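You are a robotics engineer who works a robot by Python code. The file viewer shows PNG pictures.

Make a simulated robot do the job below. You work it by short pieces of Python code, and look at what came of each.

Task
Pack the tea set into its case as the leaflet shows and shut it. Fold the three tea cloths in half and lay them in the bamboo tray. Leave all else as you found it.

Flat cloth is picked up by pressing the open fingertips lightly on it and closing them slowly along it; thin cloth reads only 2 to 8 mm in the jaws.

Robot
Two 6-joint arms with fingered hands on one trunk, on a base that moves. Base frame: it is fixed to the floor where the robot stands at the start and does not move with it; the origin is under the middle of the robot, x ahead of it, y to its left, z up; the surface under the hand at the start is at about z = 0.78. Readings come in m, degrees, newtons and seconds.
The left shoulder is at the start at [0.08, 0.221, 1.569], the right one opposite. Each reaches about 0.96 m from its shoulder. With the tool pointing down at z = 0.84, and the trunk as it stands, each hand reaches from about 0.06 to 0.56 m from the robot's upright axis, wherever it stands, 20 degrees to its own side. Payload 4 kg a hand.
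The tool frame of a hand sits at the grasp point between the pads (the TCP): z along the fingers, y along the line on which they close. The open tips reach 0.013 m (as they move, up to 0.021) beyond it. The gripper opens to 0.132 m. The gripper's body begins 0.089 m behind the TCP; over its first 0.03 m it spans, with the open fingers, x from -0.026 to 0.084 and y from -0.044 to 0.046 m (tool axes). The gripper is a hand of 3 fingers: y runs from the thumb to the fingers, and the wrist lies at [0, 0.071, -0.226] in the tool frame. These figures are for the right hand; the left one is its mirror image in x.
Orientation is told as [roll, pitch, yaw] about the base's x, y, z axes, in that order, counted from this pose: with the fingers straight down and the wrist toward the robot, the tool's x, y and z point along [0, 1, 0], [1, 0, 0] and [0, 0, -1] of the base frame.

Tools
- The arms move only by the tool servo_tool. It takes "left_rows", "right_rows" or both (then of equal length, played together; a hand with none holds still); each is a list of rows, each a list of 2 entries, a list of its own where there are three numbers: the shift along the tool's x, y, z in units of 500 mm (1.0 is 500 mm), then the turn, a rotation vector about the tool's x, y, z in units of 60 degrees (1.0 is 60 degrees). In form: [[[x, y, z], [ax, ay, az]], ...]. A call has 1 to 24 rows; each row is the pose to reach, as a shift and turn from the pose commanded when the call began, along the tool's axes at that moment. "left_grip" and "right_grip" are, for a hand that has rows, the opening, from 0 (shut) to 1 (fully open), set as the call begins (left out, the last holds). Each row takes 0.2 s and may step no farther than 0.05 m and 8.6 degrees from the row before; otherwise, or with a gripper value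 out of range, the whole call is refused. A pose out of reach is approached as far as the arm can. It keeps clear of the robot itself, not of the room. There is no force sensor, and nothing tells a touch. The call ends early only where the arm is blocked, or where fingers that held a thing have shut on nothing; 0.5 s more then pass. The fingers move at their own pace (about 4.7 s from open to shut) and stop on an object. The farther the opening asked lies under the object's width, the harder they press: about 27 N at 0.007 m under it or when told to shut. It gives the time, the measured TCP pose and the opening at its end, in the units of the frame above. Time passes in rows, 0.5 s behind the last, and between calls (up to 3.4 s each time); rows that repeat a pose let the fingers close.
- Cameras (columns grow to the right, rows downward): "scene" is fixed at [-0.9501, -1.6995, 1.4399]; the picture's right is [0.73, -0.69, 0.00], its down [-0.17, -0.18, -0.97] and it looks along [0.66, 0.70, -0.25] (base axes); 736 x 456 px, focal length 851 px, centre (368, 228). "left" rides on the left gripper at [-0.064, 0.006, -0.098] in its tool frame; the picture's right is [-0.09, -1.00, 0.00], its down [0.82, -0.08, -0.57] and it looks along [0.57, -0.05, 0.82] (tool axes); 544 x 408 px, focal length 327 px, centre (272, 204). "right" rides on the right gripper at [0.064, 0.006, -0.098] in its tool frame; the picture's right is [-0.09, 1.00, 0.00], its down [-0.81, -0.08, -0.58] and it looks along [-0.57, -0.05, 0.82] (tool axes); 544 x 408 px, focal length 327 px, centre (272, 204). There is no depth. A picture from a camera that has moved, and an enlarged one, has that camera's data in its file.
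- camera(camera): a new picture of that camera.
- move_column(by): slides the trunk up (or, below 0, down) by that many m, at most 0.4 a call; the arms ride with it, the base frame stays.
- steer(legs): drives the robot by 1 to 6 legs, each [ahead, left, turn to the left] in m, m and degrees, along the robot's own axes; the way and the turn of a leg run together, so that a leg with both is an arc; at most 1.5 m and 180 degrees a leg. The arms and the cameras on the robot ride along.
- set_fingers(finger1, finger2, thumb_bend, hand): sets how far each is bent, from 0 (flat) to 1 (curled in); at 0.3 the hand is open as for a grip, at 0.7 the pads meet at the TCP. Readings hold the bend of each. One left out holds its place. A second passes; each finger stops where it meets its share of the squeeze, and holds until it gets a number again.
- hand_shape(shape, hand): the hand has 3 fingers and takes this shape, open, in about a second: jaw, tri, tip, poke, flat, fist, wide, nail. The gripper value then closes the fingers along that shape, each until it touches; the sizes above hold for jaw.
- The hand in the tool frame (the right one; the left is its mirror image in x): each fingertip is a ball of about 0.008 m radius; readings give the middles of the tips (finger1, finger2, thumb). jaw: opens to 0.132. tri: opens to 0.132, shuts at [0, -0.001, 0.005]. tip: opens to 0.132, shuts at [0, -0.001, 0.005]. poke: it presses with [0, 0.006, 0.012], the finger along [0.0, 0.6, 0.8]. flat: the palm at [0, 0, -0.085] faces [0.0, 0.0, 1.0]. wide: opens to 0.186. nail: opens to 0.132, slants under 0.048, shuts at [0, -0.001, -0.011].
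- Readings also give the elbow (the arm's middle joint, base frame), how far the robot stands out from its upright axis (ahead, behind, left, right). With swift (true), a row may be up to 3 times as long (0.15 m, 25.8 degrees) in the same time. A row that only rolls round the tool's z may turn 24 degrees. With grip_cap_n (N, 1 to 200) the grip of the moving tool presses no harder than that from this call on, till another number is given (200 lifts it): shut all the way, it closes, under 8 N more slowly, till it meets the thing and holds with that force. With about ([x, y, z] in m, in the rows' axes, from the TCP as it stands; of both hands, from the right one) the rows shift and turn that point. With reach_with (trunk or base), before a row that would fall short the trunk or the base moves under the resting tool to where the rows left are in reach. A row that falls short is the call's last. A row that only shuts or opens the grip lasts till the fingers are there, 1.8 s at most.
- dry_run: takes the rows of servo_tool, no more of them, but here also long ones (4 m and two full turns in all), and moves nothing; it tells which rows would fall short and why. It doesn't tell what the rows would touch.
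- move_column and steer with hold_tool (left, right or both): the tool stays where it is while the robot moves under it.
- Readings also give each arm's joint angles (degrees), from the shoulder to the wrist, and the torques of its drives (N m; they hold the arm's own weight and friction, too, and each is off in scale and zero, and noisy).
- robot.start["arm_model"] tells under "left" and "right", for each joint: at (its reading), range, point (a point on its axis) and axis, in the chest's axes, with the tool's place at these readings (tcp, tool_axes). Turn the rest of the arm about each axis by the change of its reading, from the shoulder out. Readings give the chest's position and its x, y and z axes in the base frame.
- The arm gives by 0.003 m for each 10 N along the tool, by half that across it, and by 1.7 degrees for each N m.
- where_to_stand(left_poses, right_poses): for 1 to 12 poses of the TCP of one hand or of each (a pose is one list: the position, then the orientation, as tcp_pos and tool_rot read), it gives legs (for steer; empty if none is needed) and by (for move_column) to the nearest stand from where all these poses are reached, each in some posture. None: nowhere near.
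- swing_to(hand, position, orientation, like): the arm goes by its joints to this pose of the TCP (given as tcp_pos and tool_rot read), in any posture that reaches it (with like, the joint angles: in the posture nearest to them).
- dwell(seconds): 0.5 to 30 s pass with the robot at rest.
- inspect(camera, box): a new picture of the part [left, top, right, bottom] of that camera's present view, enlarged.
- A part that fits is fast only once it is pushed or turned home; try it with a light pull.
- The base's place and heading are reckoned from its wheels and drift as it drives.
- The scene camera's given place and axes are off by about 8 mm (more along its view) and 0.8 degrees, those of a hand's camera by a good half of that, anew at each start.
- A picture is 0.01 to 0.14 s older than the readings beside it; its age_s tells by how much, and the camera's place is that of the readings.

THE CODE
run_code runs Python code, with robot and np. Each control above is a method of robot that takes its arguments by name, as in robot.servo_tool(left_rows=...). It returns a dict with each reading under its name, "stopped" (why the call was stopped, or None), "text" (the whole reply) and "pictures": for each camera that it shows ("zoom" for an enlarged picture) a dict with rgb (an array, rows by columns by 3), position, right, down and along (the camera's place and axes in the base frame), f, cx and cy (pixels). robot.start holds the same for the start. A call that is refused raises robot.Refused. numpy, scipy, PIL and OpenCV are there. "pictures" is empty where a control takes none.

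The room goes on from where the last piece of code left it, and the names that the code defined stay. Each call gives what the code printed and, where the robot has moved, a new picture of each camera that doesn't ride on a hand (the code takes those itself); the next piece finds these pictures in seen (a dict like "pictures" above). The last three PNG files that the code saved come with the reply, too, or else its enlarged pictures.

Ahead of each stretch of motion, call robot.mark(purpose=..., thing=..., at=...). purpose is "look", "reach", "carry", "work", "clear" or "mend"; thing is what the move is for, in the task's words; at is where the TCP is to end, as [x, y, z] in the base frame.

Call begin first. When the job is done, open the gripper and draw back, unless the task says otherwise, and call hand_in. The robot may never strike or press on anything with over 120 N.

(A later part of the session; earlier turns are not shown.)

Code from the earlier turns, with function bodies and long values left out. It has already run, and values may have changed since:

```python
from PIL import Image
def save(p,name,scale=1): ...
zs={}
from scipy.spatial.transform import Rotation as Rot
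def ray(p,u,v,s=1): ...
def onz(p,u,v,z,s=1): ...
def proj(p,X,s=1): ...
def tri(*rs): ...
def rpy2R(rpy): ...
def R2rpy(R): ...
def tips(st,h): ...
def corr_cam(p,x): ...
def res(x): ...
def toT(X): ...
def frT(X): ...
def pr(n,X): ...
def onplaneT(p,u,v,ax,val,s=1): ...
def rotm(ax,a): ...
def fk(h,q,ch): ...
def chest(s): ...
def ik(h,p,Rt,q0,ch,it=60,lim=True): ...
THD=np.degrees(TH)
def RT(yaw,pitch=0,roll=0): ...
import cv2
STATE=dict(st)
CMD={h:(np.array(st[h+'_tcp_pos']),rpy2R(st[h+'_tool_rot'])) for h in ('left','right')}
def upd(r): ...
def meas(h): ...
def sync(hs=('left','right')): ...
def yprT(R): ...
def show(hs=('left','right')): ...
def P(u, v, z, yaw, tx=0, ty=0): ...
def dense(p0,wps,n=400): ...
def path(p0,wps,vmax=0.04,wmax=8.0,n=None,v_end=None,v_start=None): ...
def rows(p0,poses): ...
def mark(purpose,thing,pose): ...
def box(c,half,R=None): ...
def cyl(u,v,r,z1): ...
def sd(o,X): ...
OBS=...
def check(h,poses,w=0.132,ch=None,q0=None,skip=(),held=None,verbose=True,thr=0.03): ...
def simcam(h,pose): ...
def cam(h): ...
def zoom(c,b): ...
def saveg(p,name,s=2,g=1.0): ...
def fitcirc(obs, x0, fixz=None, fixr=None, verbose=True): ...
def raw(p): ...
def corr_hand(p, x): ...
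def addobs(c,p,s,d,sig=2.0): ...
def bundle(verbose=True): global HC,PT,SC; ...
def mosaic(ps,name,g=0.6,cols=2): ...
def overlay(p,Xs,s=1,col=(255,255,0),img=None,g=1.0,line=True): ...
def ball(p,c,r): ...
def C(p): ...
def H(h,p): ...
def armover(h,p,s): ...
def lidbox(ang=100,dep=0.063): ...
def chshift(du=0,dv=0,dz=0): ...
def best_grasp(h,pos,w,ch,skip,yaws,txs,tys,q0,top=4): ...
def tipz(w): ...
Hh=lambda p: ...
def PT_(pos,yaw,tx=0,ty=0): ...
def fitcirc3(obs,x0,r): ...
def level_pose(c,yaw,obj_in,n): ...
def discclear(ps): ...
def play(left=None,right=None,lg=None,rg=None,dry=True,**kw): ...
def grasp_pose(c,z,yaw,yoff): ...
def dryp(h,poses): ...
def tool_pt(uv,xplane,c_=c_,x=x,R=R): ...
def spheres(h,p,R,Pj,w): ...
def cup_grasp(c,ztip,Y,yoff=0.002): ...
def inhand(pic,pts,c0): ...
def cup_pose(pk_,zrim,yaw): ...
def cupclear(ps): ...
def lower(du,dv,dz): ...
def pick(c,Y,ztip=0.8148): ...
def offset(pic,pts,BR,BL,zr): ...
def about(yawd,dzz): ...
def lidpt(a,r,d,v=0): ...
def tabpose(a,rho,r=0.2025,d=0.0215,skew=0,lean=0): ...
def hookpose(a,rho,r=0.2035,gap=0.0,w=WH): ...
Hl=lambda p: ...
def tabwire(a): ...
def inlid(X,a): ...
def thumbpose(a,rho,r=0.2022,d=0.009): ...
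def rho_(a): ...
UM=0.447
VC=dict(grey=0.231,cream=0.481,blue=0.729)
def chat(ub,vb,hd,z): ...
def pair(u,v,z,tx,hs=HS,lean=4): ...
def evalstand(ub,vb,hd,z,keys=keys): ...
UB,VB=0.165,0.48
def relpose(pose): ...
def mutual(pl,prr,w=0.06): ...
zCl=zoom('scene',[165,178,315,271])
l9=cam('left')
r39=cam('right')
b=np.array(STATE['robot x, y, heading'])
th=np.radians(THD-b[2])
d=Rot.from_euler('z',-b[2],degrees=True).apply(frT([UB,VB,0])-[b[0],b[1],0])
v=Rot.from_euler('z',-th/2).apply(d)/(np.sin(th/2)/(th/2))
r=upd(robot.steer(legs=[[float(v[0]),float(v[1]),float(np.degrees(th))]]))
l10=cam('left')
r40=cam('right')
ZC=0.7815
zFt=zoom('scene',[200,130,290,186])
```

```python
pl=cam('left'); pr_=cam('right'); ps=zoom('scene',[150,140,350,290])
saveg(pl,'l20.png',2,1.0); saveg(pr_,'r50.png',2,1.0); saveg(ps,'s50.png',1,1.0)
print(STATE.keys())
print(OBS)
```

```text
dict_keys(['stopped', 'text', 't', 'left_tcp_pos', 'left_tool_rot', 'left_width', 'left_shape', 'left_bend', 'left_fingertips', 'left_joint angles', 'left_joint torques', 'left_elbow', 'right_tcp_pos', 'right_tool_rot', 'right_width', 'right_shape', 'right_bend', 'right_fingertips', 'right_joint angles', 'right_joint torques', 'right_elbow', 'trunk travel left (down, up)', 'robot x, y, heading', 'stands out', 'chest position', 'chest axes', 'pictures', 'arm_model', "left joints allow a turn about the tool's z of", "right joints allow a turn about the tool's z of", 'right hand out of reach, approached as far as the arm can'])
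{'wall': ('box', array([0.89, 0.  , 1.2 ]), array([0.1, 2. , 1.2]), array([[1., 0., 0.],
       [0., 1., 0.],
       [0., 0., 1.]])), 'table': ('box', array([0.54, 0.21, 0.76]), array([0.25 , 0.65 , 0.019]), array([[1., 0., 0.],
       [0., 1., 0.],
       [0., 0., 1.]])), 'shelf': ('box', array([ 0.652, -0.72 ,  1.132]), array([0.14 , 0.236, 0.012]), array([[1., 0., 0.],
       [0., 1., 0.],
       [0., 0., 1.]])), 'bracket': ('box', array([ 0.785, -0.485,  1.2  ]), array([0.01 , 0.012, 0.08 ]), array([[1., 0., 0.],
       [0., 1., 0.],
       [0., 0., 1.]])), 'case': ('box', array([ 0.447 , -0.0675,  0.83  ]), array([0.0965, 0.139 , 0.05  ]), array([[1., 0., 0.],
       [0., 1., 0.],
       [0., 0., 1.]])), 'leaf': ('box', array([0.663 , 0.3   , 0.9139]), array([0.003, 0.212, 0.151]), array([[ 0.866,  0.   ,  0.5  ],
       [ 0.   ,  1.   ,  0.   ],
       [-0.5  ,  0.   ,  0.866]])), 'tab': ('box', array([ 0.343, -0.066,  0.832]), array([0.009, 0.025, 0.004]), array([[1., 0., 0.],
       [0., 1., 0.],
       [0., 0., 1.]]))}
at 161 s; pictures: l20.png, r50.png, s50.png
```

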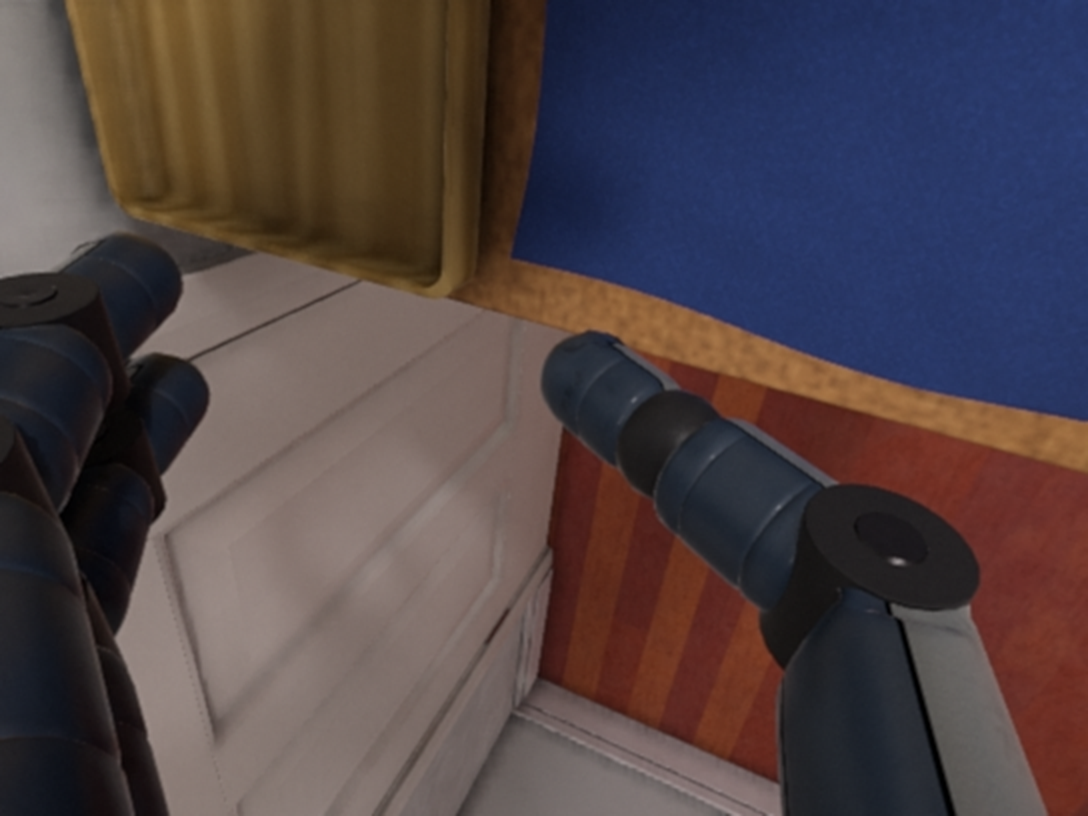

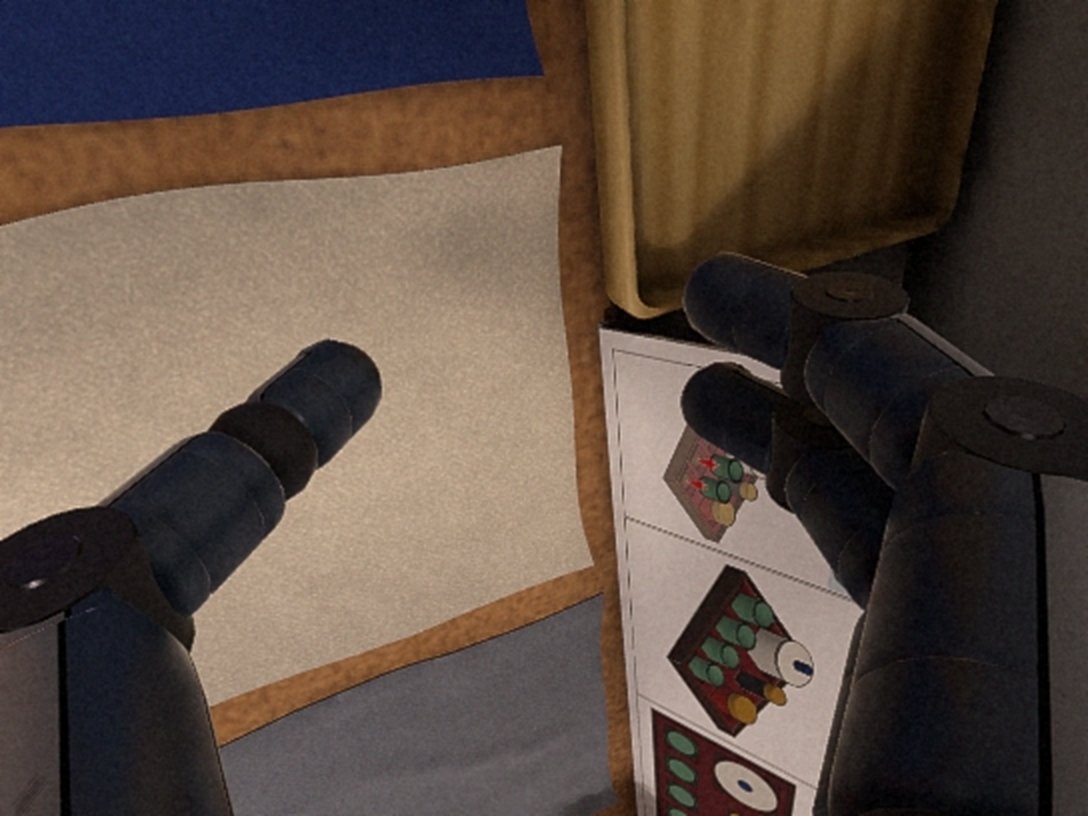

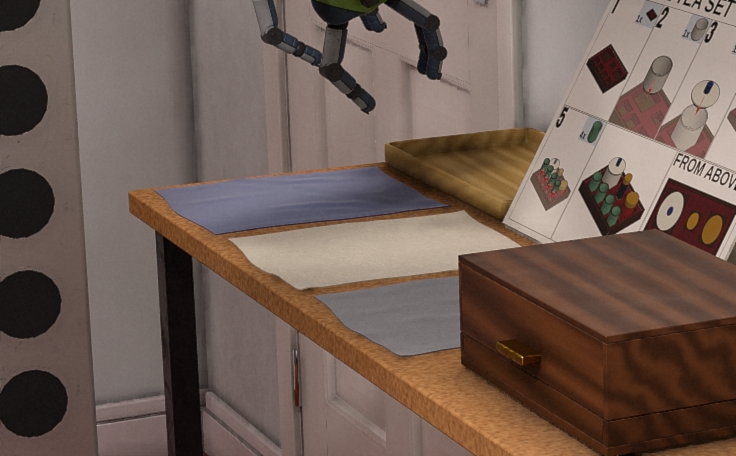

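```python
L=Hl(pl); R_=Hh(pr_)
np.set_printoptions(precision=4,suppress=True)
print('left: blue FL',toT(onz(L,512,259,ZC,2)))
for n,(a,b),z in [('rim near mid',(455,100),0.803),('rim near outer?',(488,100),0.78),('rim near inner',(445,100),0.803),('rim left',(300,262),0.803),('rim corner',(435,294),0.803),('far corner',(122,208),0.803),('far rim',(80,50),0.803),('floor far',(165,195),0.785),('floor left',(300,232),0.785)]:
    print(n,toT(onz(L,a,b,z,2)))
print('right: blue FR',toT(onz(R_,545,75,ZC,2)),'cream FL',toT(onz(R_,562,146,ZC,2)),'cream FR',toT(onz(R_,593,566,ZC,2)))
for n,(a,b),z in [('rim near inner',(628,150),0.803),('near base',(595,150),0.78),('rim corner',(645,316),0.803),('rim right',(850,262),0.803),('far corner',(950,230),0.803),('far rim',(985,50),0.803)]:
    print(n,toT(onz(R_,a,b,z,2)))
saveg(zoom('left',[20,0,290,200]),'a.png',2,0.7); saveg(zoom('right',[270,0,520,190]),'b.png',2,0.7); saveg(zoom('scene',[245,165,325,215]),'c.png',1,0.8)
```

```text
left: blue FL [0.5768 0.8414 0.7815]
rim near mid [0.5934 0.7825 0.803 ]
rim near outer? [0.5926 0.7837 0.78  ]
rim near inner [0.5974 0.7831 0.803 ]
rim left [0.669  0.8582 0.803 ]
rim corner [0.6    0.8558 0.803 ]
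far corner [0.777  0.8558 0.803 ]
far rim [0.7809 0.7883 0.803 ]
floor far [0.7685 0.8512 0.785 ]
floor left [0.684  0.8521 0.785 ]
right: blue FR [0.5757 0.6174 0.7815] cream FL [0.5798 0.5916 0.7815] cream FR [0.574  0.3657 0.7815]
rim near inner [0.597  0.5895 0.803 ]
near base [0.5949 0.5872 0.78  ]
rim corner [0.6016 0.5202 0.803 ]
rim right [0.718  0.5157 0.803 ]
far corner [0.7855 0.5163 0.803 ]
far rim [0.7839 0.5993 0.803 ]
at 161 s; pictures: a.png, b.png, c.png
```

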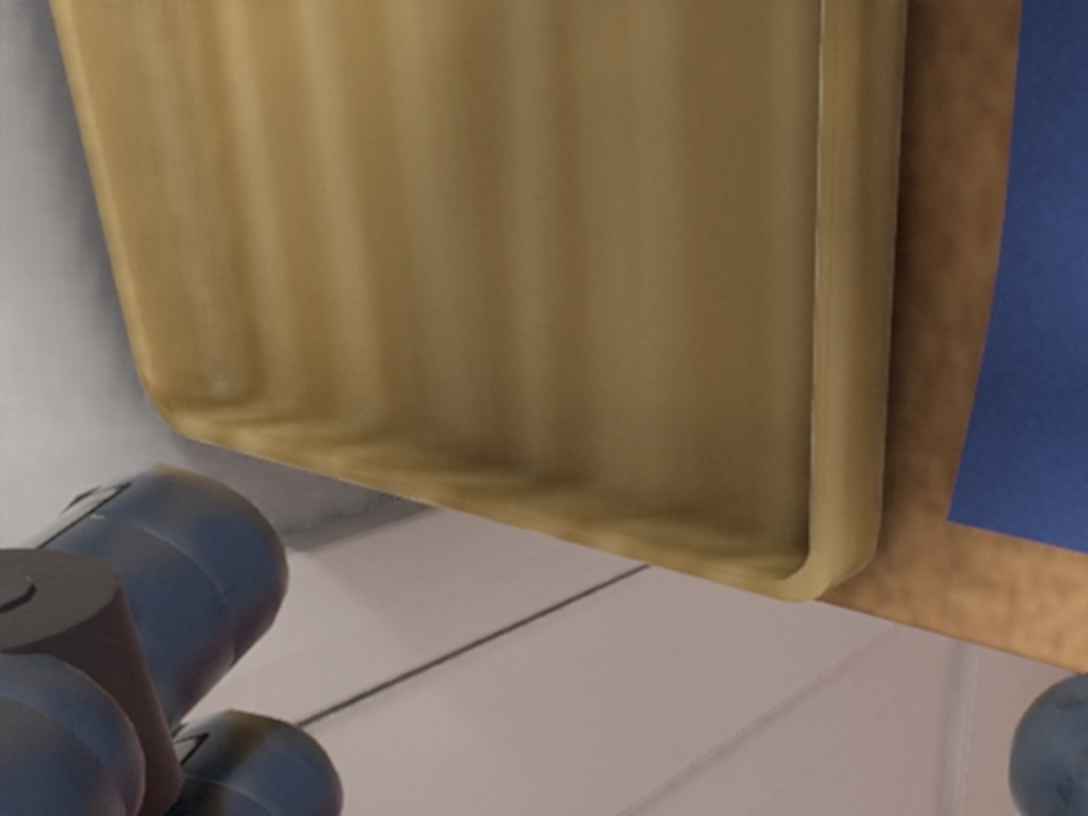

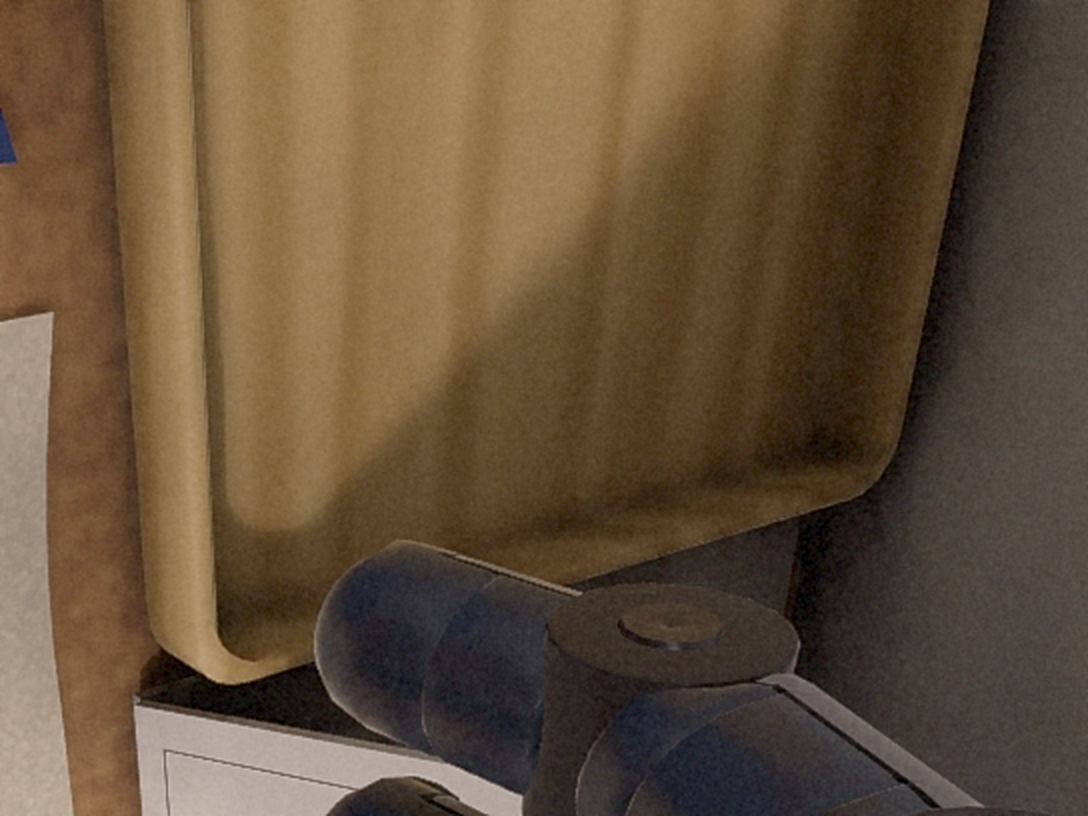

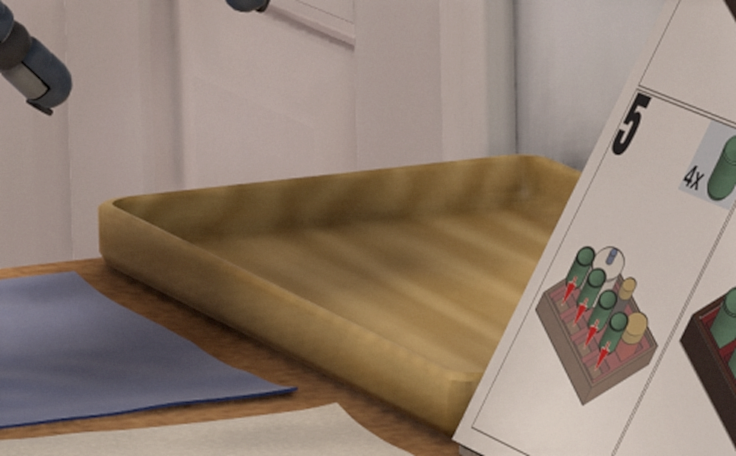

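```python
I3=np.eye(3)
def abox(u0,u1,v0,v1,z0,z1): return ('box',np.array([(u0+u1)/2,(v0+v1)/2,(z0+z1)/2]),np.array([(u1-u0)/2,(v1-v0)/2,(z1-z0)/2]),I3)
OBS['tr_near']=abox(0.592,0.599,0.517,0.857,0.78,0.804); OBS['tr_far']=abox(0.777,0.784,0.517,0.857,0.78,0.804)
OBS['tr_r']=abox(0.592,0.784,0.516,0.523,0.78,0.804); OBS['tr_l']=abox(0.592,0.784,0.851,0.858,0.78,0.804); OBS['tr_floor']=abox(0.592,0.784,0.517,0.857,0.78,0.785)
VT=0.687
print([toT(onz(L,a,b,ZC,2))[:2] for a,b in [(660,299),(800,358),(900,386),(1000,405),(1080,415)]])
print([toT(onz(R_,a,b,ZC,2))[:2] for a,b in [(400,87),(300,103),(200,116),(100,123),(5,126)]])
print([toT(onz(R_,a,b,ZC,2))[:2] for a,b in [(400,173),(300,180),(200,186),(100,199),(5,222)]])
print([toT(onz(R_,a,b,ZC,2))[:2] for a,b in [(500,592),(400,627),(300,666),(215,705)]])
print(STATE['right_fingertips'],STATE['left_fingertips'],STATE['right_bend'])
def ppath(wps,start=None,**kw):
    start=start or CMD
    n=max(len(path(start[h],[w[h] for w in wps],**kw)) for h in ('left','right'))
    kw['n']=max(n,kw.get('n') or 0)
    return {h:path(start[h],[w[h] for w in wps],**kw) for h in ('left','right')}
def pcheck(pp,w=0.06,**kw):
    for h in pp: check(h,pp[h],w,**kw)
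    mutual(pp['left'],pp['right'],w)
hs=0.087; vc=0.728; um=0.4445
pp=ppath([pair(0.470,0.715,0.870,-12,hs=0.10),pair(um,vc,0.815,0,hs=hs),pair(um,vc,0.7955,0,hs=hs)],vmax=0.03,v_end=0.004)
pcheck(pp)
print(robot.dry_run(left_rows=rows(CMD['left'],pp['left']),right_rows=rows(CMD['right'],pp['right']))['text'])
```

```text
[array([0.5131, 0.8428]), array([0.4579, 0.8518]), array([0.4234, 0.8526]), array([0.3928, 0.8501]), array([0.3711, 0.8466])]
[array([0.5211, 0.6212]), array([0.4872, 0.6213]), array([0.4566, 0.6222]), array([0.4292, 0.6247]), array([0.4058, 0.6277])]
[array([0.5146, 0.5938]), array([0.4802, 0.5981]), array([0.4492, 0.6022]), array([0.4204, 0.6039]), array([0.3939, 0.6026])]
[array([0.5183, 0.3752]), array([0.464 , 0.3797]), array([0.4143, 0.3812]), array([0.3743, 0.3789])]
[[0.0121, 0.037, 0.0039], [-0.0121, 0.0371, 0.0048], [0.0008, -0.0378, 0.0042]] [[-0.0121, 0.0691, 0.0056], [0.0119, 0.0682, 0.0055], [-0.0006, -0.009, 0.0039]] [0.52, 0.52, 0.52]
left 8 rows, ik err 0.0001 qmin [  27.  -18.    0.   77.  -15. -111.  -32.] qmax [  30.   -8.    0.  109.   -6. -107.  -27.] qend [  27.   -8.    0.   77.  -15. -107.  -27.] 
   {'table': (0.002, 'thumb', 7)}
right 8 rows, ik err 0.0001 qmin [ -55.    1.    0.   40.   17. -100.   43.] qmax [-54.  21.   0.  91.  34. -86.  55.] qend [-54.  21.   0.  40.  34. -86.  43.] 
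   {'table': (0.002, 'thumb', 7)}
arm to arm (0.014, 5, 'cam', 'cam')
every row is in reach
left fingertips at the last pose, as now bent (base frame): [[0.702, 0.642, 0.791], [0.708, 0.665, 0.79], [0.63, 0.674, 0.792]]
right fingertips at the last pose, as now bent (base frame): [[0.633, 0.507, 0.792], [0.626, 0.483, 0.79], [0.557, 0.514, 0.792]]
at 161 s; pictures: scene
```

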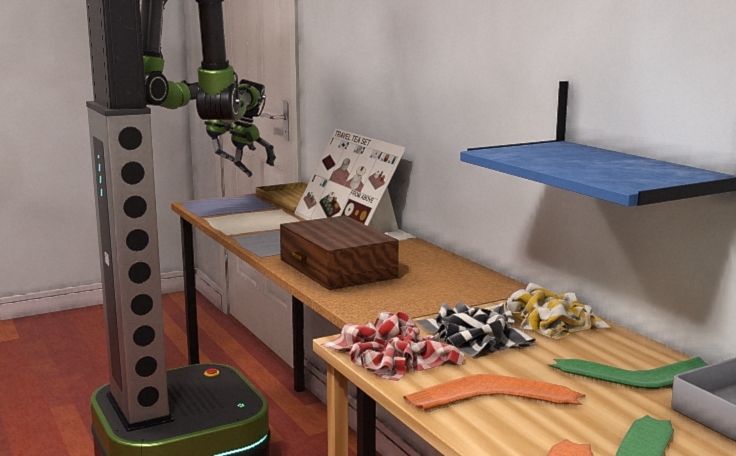

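```python
def edgepts(pic,mask_fn,vs,u0,u1,z=ZC):
    im=np.asarray(pic['rgb']).astype(np.float32); out=[]
    for v in vs:
        us=np.linspace(u0,u1,200); X=frT(np.c_[us,np.full(200,v),np.full(200,z)]); E=proj(pic,X,1)-0.5
        ok=(E[:,0]>=0)&(E[:,0]<im.shape[1]-1)&(E[:,1]>=0)&(E[:,1]<im.shape[0]-1)
        if ok.mean()<0.9: out.append((v,None)); continue
        c=cv2.remap(im,E[:,0].astype(np.float32)[None],E[:,1].astype(np.float32)[None],cv2.INTER_LINEAR)[0]
        s=mask_fn(c); s=np.convolve(s,np.ones(9)/9,'same'); g=np.abs(np.gradient(s)); g[:8]=0; g[-8:]=0
        out.append((round(v,3),round(float(us[g.argmax()]),4)))
    return out
br=lambda c:(c[:,2]-c[:,0])/(c.sum(1)+20)
print('far L',edgepts(L,br,np.arange(0.76,0.84,0.01),0.555,0.59))
print('far R',edgepts(R_,br,np.arange(0.62,0.66,0.005),0.555,0.59))
sz=zoom('scene',[170,185,270,247]); saveg(sz,'a.png',1,0.8)
print('near S',edgepts(sz,br,np.arange(0.62,0.84,0.02),0.294,0.335))
print('near S cream',edgepts(sz,br,np.arange(0.38,0.59,0.02),0.294,0.335))
print('far R cream',edgepts(R_,br,np.arange(0.38,0.59,0.02),0.555,0.59))
sz2=zoom('scene',[210,205,310,267]); saveg(sz2,'b.png',1,0.8)
print('near S grey',edgepts(sz2,br,np.arange(0.13,0.34,0.02),0.294,0.335))
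```

```text
far L [(np.float64(0.76), 0.571), (np.float64(0.77), 0.5708), (np.float64(0.78), 0.571), (np.float64(0.79), 0.5708), (np.float64(0.8), 0.5715), (np.float64(0.81), 0.5729), (np.float64(0.82), 0.5738), (np.float64(0.83), 0.5756)]
far R [(np.float64(0.62), 0.5743), (np.float64(0.625), 0.5735), (np.float64(0.63), 0.5726), (np.float64(0.635), 0.5715), (np.float64(0.64), None), (np.float64(0.645), None), (np.float64(0.65), None), (np.float64(0.655), None), (np.float64(0.66), None)]
near S [(np.float64(0.62), 0.3101), (np.float64(0.64), 0.3097), (np.float64(0.66), 0.3084), (np.float64(0.68), 0.3066), (np.float64(0.7), 0.3045), (np.float64(0.72), 0.3039), (np.float64(0.74), 0.3049), (np.float64(0.76), 0.3078), (np.float64(0.78), 0.3107), (np.float64(0.8), 0.3127), (np.float64(0.82), 0.3132)]
near S cream [(np.float64(0.38), 0.3119), (np.float64(0.4), 0.3115), (np.float64(0.42), 0.3117), (np.float64(0.44), 0.3072), (np.float64(0.46), 0.3057), (np.float64(0.48), 0.3057), (np.float64(0.5), 0.3076), (np.float64(0.52), 0.3107), (np.float64(0.54), 0.3132), (np.float64(0.56), 0.3148), (np.float64(0.58), 0.3152)]
far R cream [(np.float64(0.38), 0.5886), (np.float64(0.4), 0.5886), (np.float64(0.42), 0.5886), (np.float64(0.44), 0.5886), (np.float64(0.46), 0.5886), (np.float64(0.48), 0.5886), (np.float64(0.5), 0.5729), (np.float64(0.52), 0.5729), (np.float64(0.54), 0.5733), (np.float64(0.56), 0.5747), (np.float64(0.58), 0.578)]
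near S grey [(np.float64(0.13), 0.3142), (np.float64(0.15), 0.3136), (np.float64(0.17), 0.3113), (np.float64(0.19), 0.3103), (np.float64(0.21), 0.308), (np.float64(0.23), 0.3072), (np.float64(0.25), 0.309), (np.float64(0.27), 0.3121), (np.float64(0.29), 0.3146), (np.float64(0.31), 0.3163), (np.float64(0.33), 0.3165)]
at 161 s; pictures: a.png, b.png
```

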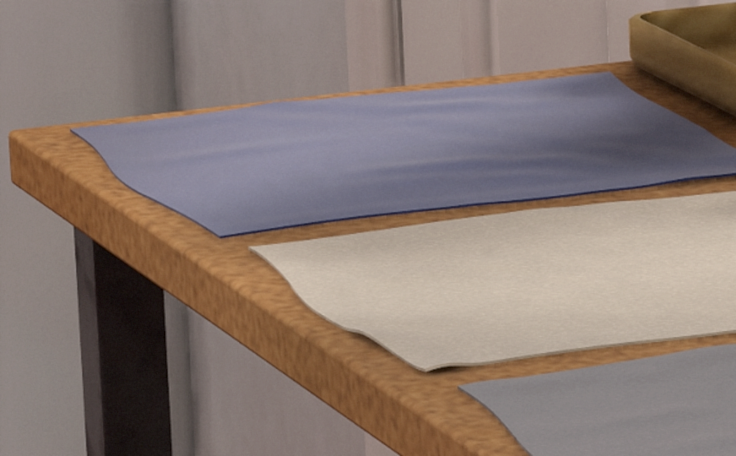

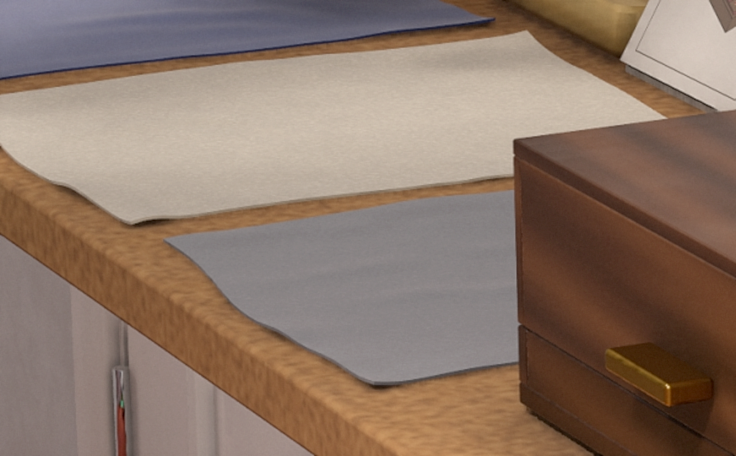

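```python
def pair2(ul,ur,v,z,tx,hs=0.09,lean=4):
    return dict(left=P(ul,v+hs,z,0,tx,-lean),right=P(ur,v-hs,z,0,tx,lean))
vc=0.736
g=pair2(0.4435,0.441,vc,0.7958,0)
pp=ppath([pair(0.470,0.718,0.875,-13,hs=0.10),pair2(0.4435,0.441,vc,0.815,0),g],vmax=0.025,v_end=0.003)
pcheck(pp)
mark('reach','blue tea cloth',g['left'])
r=play(left=pp['left'],right=pp['right'],lg=0.058/0.132,rg=0.058/0.132)
show()
for h in ('left','right'): print(h,toT(tips(STATE,h)),STATE[h+'_bend'],STATE[h+'_joint torques'])
pl=cam('left'); pr_=cam('right'); ps=zoom('scene',[165,165,285,240])
saveg(pl,'l21.png',2,0.7); saveg(pr_,'r51.png',2,0.7); saveg(ps,'s51.png',1,0.8)
```

```text
left 9 rows, ik err 0.0001 qmin [  29.  -18.    0.   77.  -16. -110.  -33.] qmax [  30.   -7.    0.  109.   -6. -107.  -29.] qend [  29.   -7.    0.   77.  -16. -107.  -29.] 
   {'table': (0.0023, 'thumb', 8)}
right 9 rows, ik err 0.0001 qmin [ -56.    1.    0.   40.   17. -100.   43.] qmax [-54.  22.   0.  91.  34. -85.  55.] qend [-55.  22.   0.  40.  34. -85.  43.] 
   {'table': (0.0023, 'thumb', 8)}
arm to arm (0.02, 6, 'cam', 'cam')
left T [0.4422 0.8251 0.7968] ypr [ 0.1  0.  -4. ] w 0.0583 q [29.5, -7.1, 0.0, 76.8, -16.2, -106.5, -30.1] cmd-meas mm [ 1.3  0.9 -1. ]
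right T [0.4392 0.6445 0.7967] ypr [-0.1 -0.2  4.1] w 0.058 q [-55.7, 21.6, 0.0, 40.0, 34.1, -84.9, 43.7] cmd-meas mm [ 1.8  1.5 -0.9]
t 163.4 stopped None chest [0.2885, 0.4143, 1.5537]
left [[0.4791 0.8134 0.7929]
 [0.4787 0.8369 0.79  ]
 [0.4045 0.8247 0.7922]] [0.52, 0.52, 0.52] [2.01, 7.07, -0.63, 7.24, -0.01, -0.37, 0.08]
right [[0.4763 0.6568 0.7938]
 [0.4763 0.6327 0.7912]
 [0.4014 0.6457 0.7924]] [0.52, 0.52, 0.52] [1.55, 15.59, -0.23, 5.1, 0.46, -0.14, -0.23]
at 163 s; pictures: scene, l21.png, r51.png, s51.png
```

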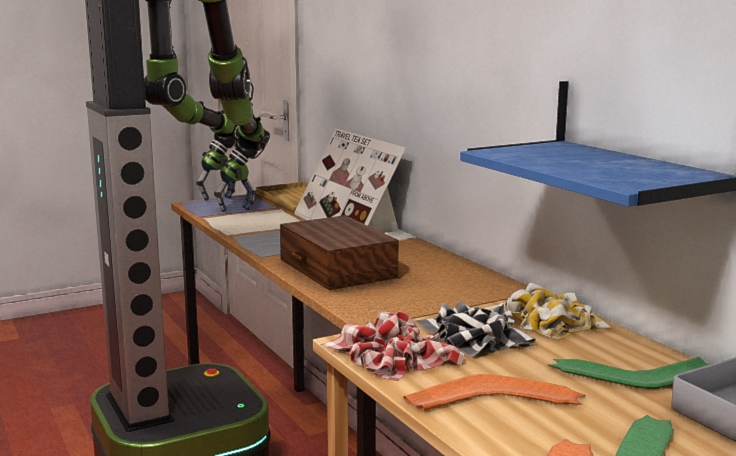

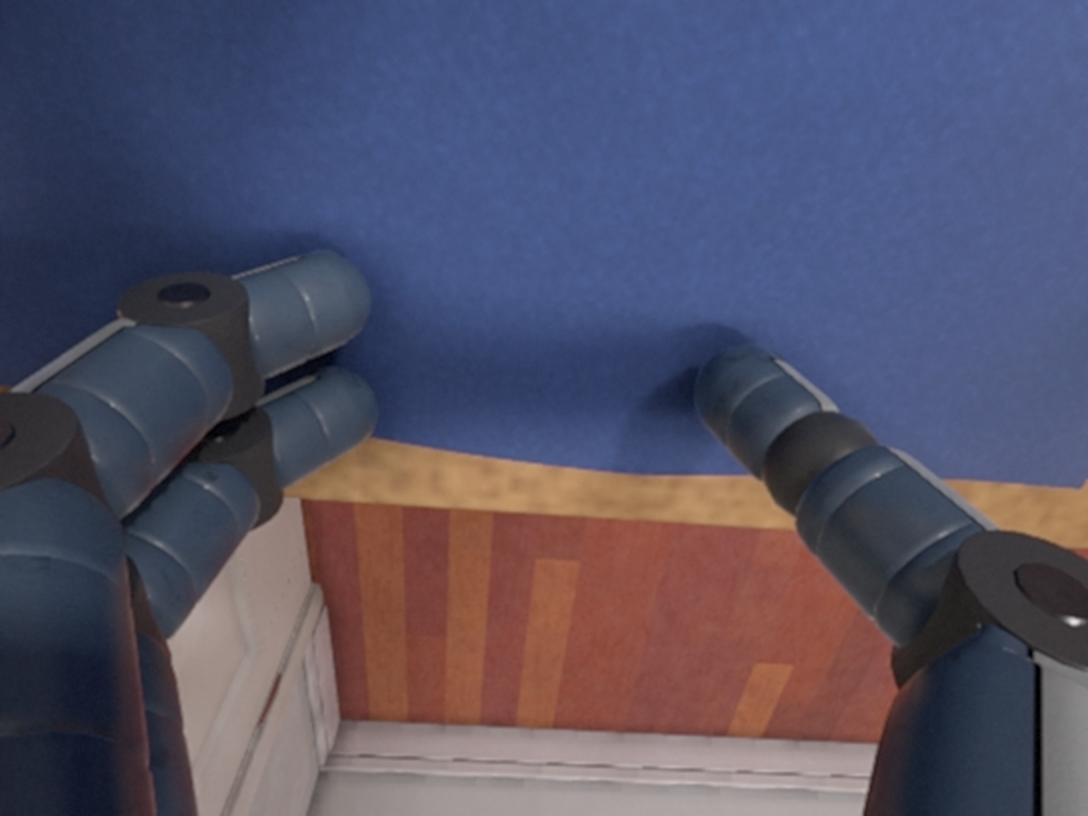

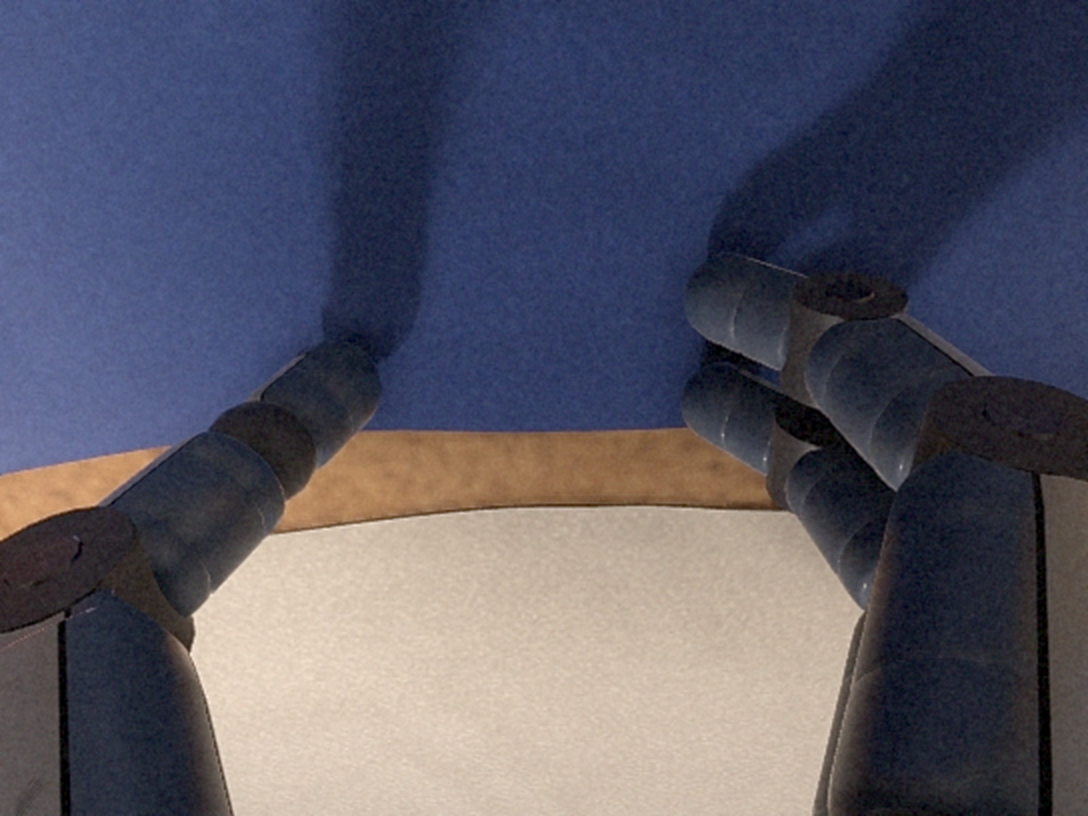

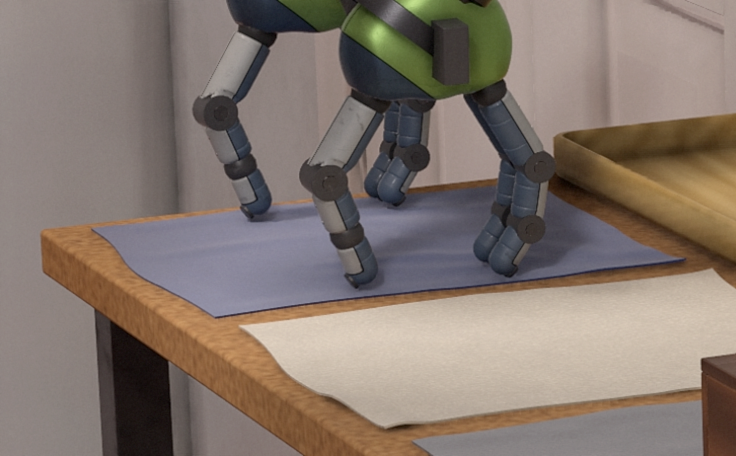

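```python
print(STATE['text'])
saveg(zoom('scene',[212,200,256,227]),'a.png',1,0.7); saveg(zoom('scene',[195,190,239,217]),'b.png',1,0.7); saveg(zoom('scene',[60,0,360,456]),'c.png',1,0.7)
```

```text
t: 0.0
left_tcp_pos: [0.4909, -0.0176, 0.9124]
left_tool_rot: [0.1, 0.1, 0.0]
left_width: 0.1318
left_shape: jaw
left_bend: [0.3, 0.3, 0.3]
left_fingertips: [[-0.0125, 0.0737, 0.0048], [0.0125, 0.0739, 0.0056], [0.0002, -0.0749, 0.005]]
left_joint angles: [-26.3, 28.2, 0.0, 48.3, 17.9, -112.4, 27.8]
left_joint torques: [1.74, 22.0, -0.68, 8.17, 0.41, -0.43, 0.13]
left_elbow: [0.269, 0.127, 1.256]
right_tcp_pos: [0.373, -0.569, 0.9437]
right_tool_rot: [0.1, 0.0, -0.1]
right_width: 0.1318
right_shape: jaw
right_bend: [0.3, 0.3, 0.3]
right_fingertips: [[0.0124, 0.0743, 0.0043], [-0.0126, 0.0748, 0.0052], [0.0004, -0.0749, 0.0036]]
right_joint angles: [43.9, 19.5, 0.0, 67.4, -29.3, -114.9, -49.6]
right_joint torques: [1.05, 15.71, -0.25, 6.46, -0.19, -0.28, -0.18]
right_elbow: [0.196, -0.332, 1.228]
trunk travel left (down, up): [-0.821, 0.019]
robot x, y, heading: [-0.0027, 0.0023, -0.1]
stands out: [0.63, 0.29, 0.31, 0.62]
chest position: [0.0039, -0.0023, 1.5684]
chest axes: [[1.0, 0.0, -0.0025], [0.0, 1.0, 0.0015], [0.0025, -0.0015, 1.0]]
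at 163 s; pictures: a.png, b.png, c.png
```

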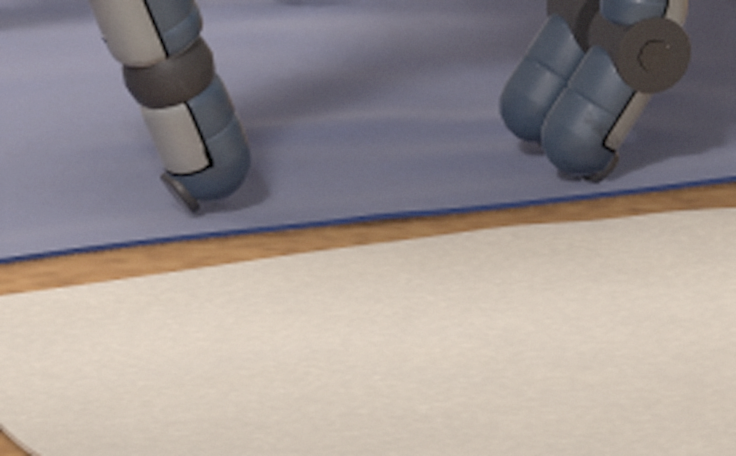

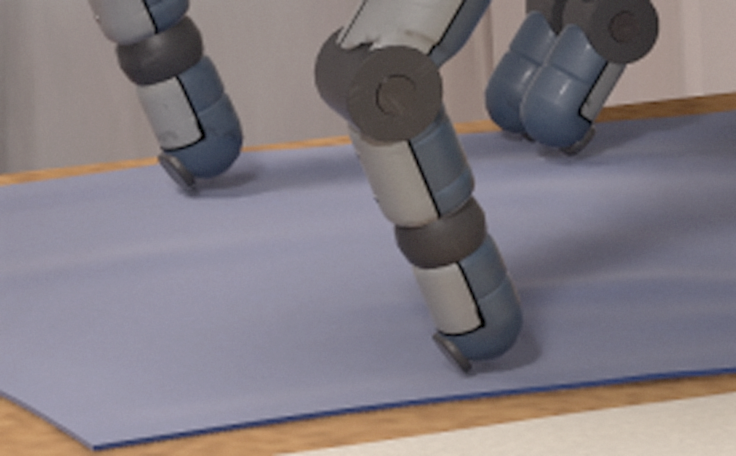

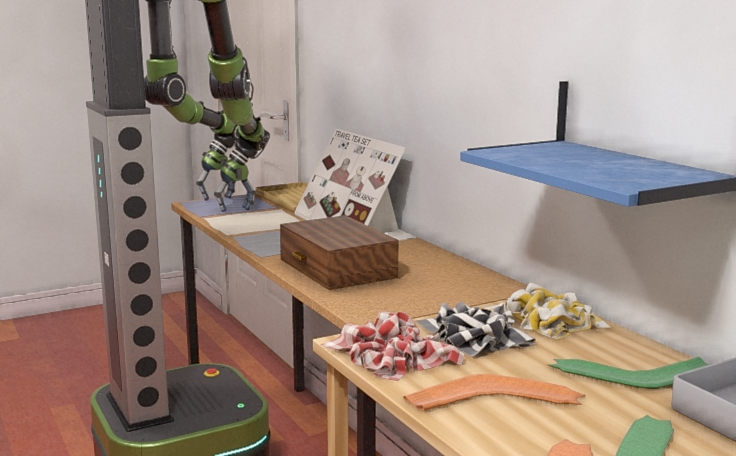

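```python
print(r['text']); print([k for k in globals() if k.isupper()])
```

```text
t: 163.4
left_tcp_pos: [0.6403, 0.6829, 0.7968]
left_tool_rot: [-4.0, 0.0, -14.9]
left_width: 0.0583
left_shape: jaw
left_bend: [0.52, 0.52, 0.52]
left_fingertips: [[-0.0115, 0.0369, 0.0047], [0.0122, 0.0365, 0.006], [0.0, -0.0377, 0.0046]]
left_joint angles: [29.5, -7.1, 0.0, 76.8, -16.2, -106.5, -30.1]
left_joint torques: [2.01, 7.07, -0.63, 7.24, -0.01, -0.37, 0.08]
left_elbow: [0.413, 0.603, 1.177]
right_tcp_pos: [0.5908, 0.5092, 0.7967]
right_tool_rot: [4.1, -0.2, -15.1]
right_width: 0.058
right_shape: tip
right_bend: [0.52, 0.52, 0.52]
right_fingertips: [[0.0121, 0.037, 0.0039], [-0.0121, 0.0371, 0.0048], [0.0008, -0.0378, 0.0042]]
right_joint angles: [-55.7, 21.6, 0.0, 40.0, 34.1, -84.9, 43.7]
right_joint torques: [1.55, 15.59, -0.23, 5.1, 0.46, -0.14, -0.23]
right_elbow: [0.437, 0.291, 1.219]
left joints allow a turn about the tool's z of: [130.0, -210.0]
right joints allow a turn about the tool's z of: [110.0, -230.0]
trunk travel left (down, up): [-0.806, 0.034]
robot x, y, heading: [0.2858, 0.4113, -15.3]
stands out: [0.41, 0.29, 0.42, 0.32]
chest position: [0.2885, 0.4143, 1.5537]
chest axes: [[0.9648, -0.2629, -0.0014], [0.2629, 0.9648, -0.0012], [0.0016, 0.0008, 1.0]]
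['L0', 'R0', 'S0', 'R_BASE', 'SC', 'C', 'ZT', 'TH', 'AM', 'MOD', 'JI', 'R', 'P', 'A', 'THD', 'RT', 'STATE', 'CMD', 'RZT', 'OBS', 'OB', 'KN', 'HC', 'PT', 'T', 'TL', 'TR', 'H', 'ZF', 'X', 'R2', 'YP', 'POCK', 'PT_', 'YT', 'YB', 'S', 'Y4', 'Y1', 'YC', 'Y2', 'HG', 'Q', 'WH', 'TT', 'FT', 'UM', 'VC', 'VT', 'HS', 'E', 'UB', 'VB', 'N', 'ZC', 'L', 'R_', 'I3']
at 163 s; pictures: none, as the robot has not moved
```

```python
g=pair2(0.4445,0.4425,vc+0.001,0.7935,0)
mark('work','blue tea cloth',g['left'])
r=play(left=[g['left']],right=[g['right']])
show()
for h in ('left','right'): print(h,toT(tips(STATE,h)),STATE[h+'_bend'],STATE[h+'_joint torques'])
r=play(left=[g['left']]*11,right=[g['right']]*11,lg=0,rg=0,grip_cap_n=27,dry=False)
show()
for h in ('left','right'): print(h,toT(tips(STATE,h)),STATE[h+'_bend'],STATE[h+'_joint torques'])
pl=cam('left'); pr_=cam('right'); ps=zoom('scene',[165,165,285,240])
saveg(pl,'l22.png',2,0.7); saveg(pr_,'r52.png',2,0.7); saveg(ps,'s52.png',1,0.8)
```

```text
left T [0.4432 0.8253 0.7953] ypr [-0.  -0.2 -3.9] w 0.058 q [29.6, -6.8, 0.0, 76.2, -16.2, -106.0, -30.1] cmd-meas mm [ 1.3  1.7 -1.8]
right T [0.441  0.6449 0.7953] ypr [-0.3 -0.5  4. ] w 0.0576 q [-55.7, 22.3, 0.0, 38.4, 33.9, -84.1, 43.5] cmd-meas mm [ 1.5  2.1 -1.8]
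t 164.2 stopped None chest [0.2874, 0.4134, 1.5538]
left [[0.4801 0.8135 0.7915]
 [0.4786 0.8373 0.7898]
 [0.4055 0.825  0.7906]] [0.52, 0.53, 0.52] [2.05, 5.28, -0.68, 6.72, -0.28, -0.1, 0.36]
right [[0.4781 0.657  0.7926]
 [0.4773 0.6318 0.7896]
 [0.4032 0.6462 0.7908]] [0.52, 0.53, 0.52] [0.8, 14.52, -0.23, 5.27, 0.53, 0.34, -0.47]
left T [0.4434 0.8256 0.7954] ypr [-0.   0.  -4.1] w 0.0 q [29.6, -6.7, 0.0, 76.2, -16.2, -106.2, -30.2] cmd-meas mm [ 1.1  1.4 -1.9]
right T [0.4408 0.6458 0.7947] ypr [-0.1 -0.2  4.2] w 0.0068 q [-55.6, 22.6, 0.0, 37.9, 34.1, -84.1, 43.0] cmd-meas mm [ 1.7  1.2 -1.2]
t 169.1 stopped None chest [0.2882, 0.414, 1.5537]
left [[0.4515 0.8129 0.7898]
 [0.4588 0.837  0.7923]
 [0.4461 0.8253 0.7926]] [0.69, 0.67, 0.7] [2.17, 5.25, -0.86, 5.74, -0.4, -0.22, 0.34]
right [[0.4424 0.6566 0.79  ]
 [0.4499 0.6341 0.7946]
 [0.4354 0.6466 0.7937]] [0.72, 0.71, 0.69] [1.44, 14.36, -0.31, 4.56, 0.19, -0.26, -0.08]
at 169 s; pictures: scene, l22.png, r52.png, s52.png
```

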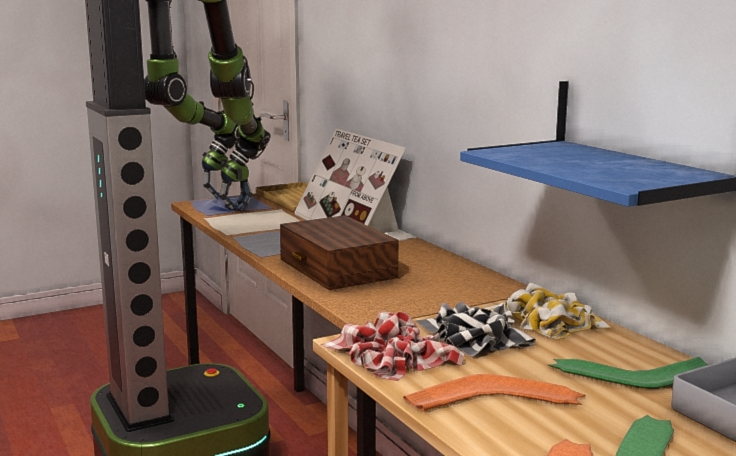

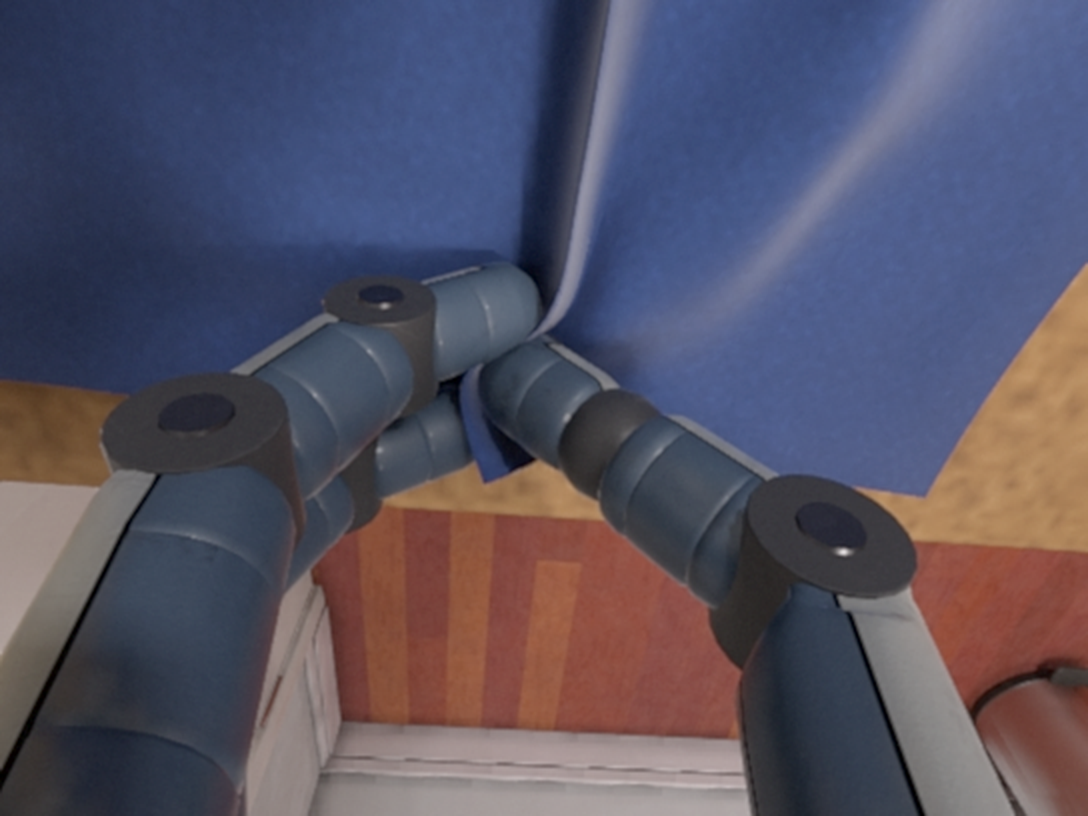

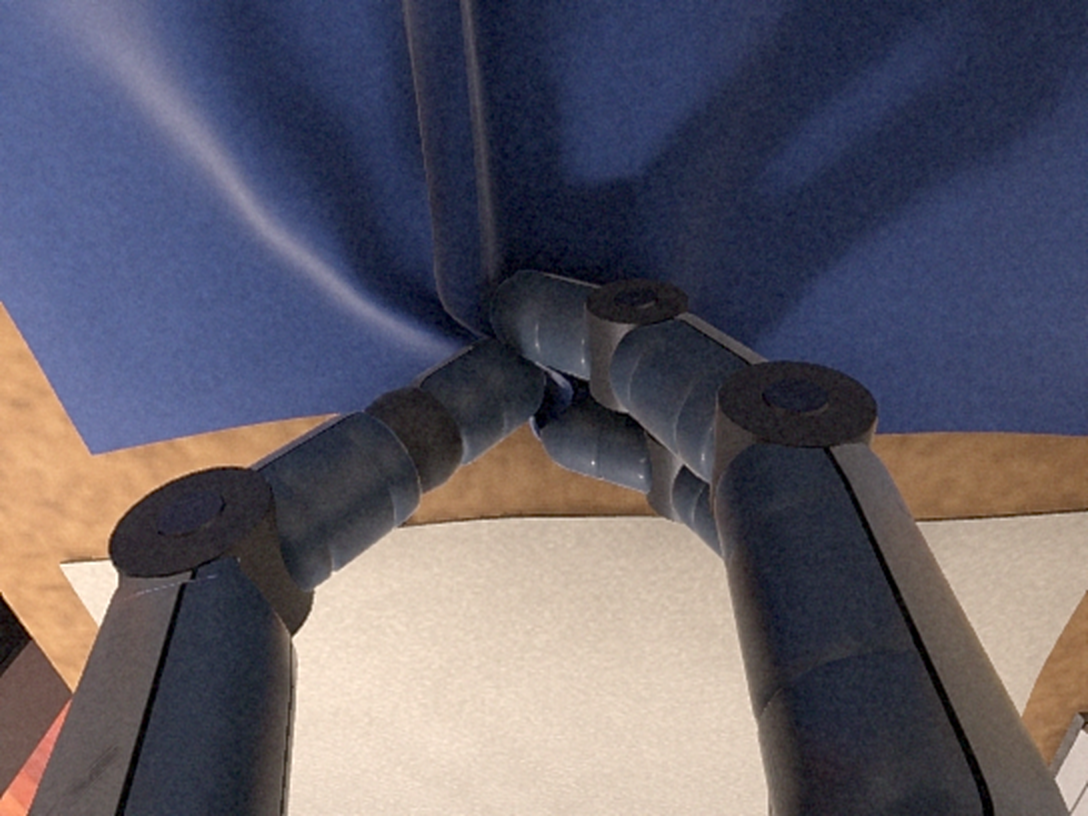

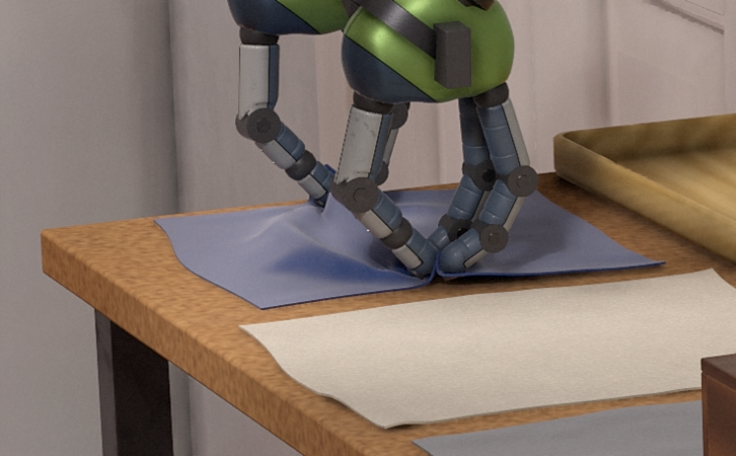

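```python
L=Hl(pl); R_=Hh(pr_)
print('NL',toT(onz(L,928,497,ZC,2)),'NR',toT(onz(R_,90,454,ZC,2)))
for n,(a,b) in dict(NL=(155,217),NR=(261,307),FR=(664,263)).items(): print(n,toT(onz(ps,a,b,ZC,1)))
for n,(a,b) in dict(NL=(92,228),NR=(216,317),FR=(685,259)).items(): print('before',n,toT(onz(ps,a,b,ZC,1)))
saveg(zoom('scene',[205,190,265,227]),'a.png',1,0.7)
print(r['text'])
```

```text
NL [0.3538 0.8519 0.7815] NR [0.3409 0.631  0.7815]
NL [0.3531 0.8448 0.7815]
NR [0.3384 0.6206 0.7815]
FR [0.56   0.612  0.7815]
before NL [0.3144 0.8353 0.7815]
before NR [0.3113 0.6113 0.7815]
before FR [0.5735 0.6151 0.7815]
t: 169.1
left_tcp_pos: [0.6416, 0.6831, 0.7954]
left_tool_rot: [-4.1, 0.0, -15.0]
left_width: 0.0
left_shape: jaw
left_bend: [0.69, 0.67, 0.7]
left_fingertips: [[-0.0123, 0.0081, 0.0065], [0.0116, 0.0154, 0.0023], [-0.0001, 0.0027, 0.0028]]
left_joint angles: [29.6, -6.7, 0.0, 76.2, -16.2, -106.2, -30.2]
left_joint torques: [2.17, 5.25, -0.86, 5.74, -0.4, -0.22, 0.34]
left_elbow: [0.4151, 0.604, 1.177]
right_tcp_pos: [0.5926, 0.51, 0.7947]
right_tool_rot: [4.2, -0.2, -15.1]
right_width: 0.0068
right_shape: tip
right_bend: [0.72, 0.71, 0.69]
right_fingertips: [[0.0105, 0.0016, 0.0055], [-0.0116, 0.0092, -0.0007], [0.0008, -0.0054, 0.001]]
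right_joint angles: [-55.6, 22.6, 0.0, 37.9, 34.1, -84.1, 43.0]
right_joint torques: [1.44, 14.36, -0.31, 4.56, 0.19, -0.26, -0.08]
right_elbow: [0.442, 0.295, 1.222]
left joints allow a turn about the tool's z of: [130.0, -210.0]
right joints allow a turn about the tool's z of: [110.0, -40.0]
trunk travel left (down, up): [-0.806, 0.034]
robot x, y, heading: [0.2858, 0.4113, -15.3]
stands out: [0.41, 0.29, 0.42, 0.32]
chest position: [0.2882, 0.414, 1.5537]
chest axes: [[0.9648, -0.2629, -0.0012], [0.2629, 0.9648, -0.0009], [0.0014, 0.0005, 1.0]]
at 169 s; pictures: a.png
```

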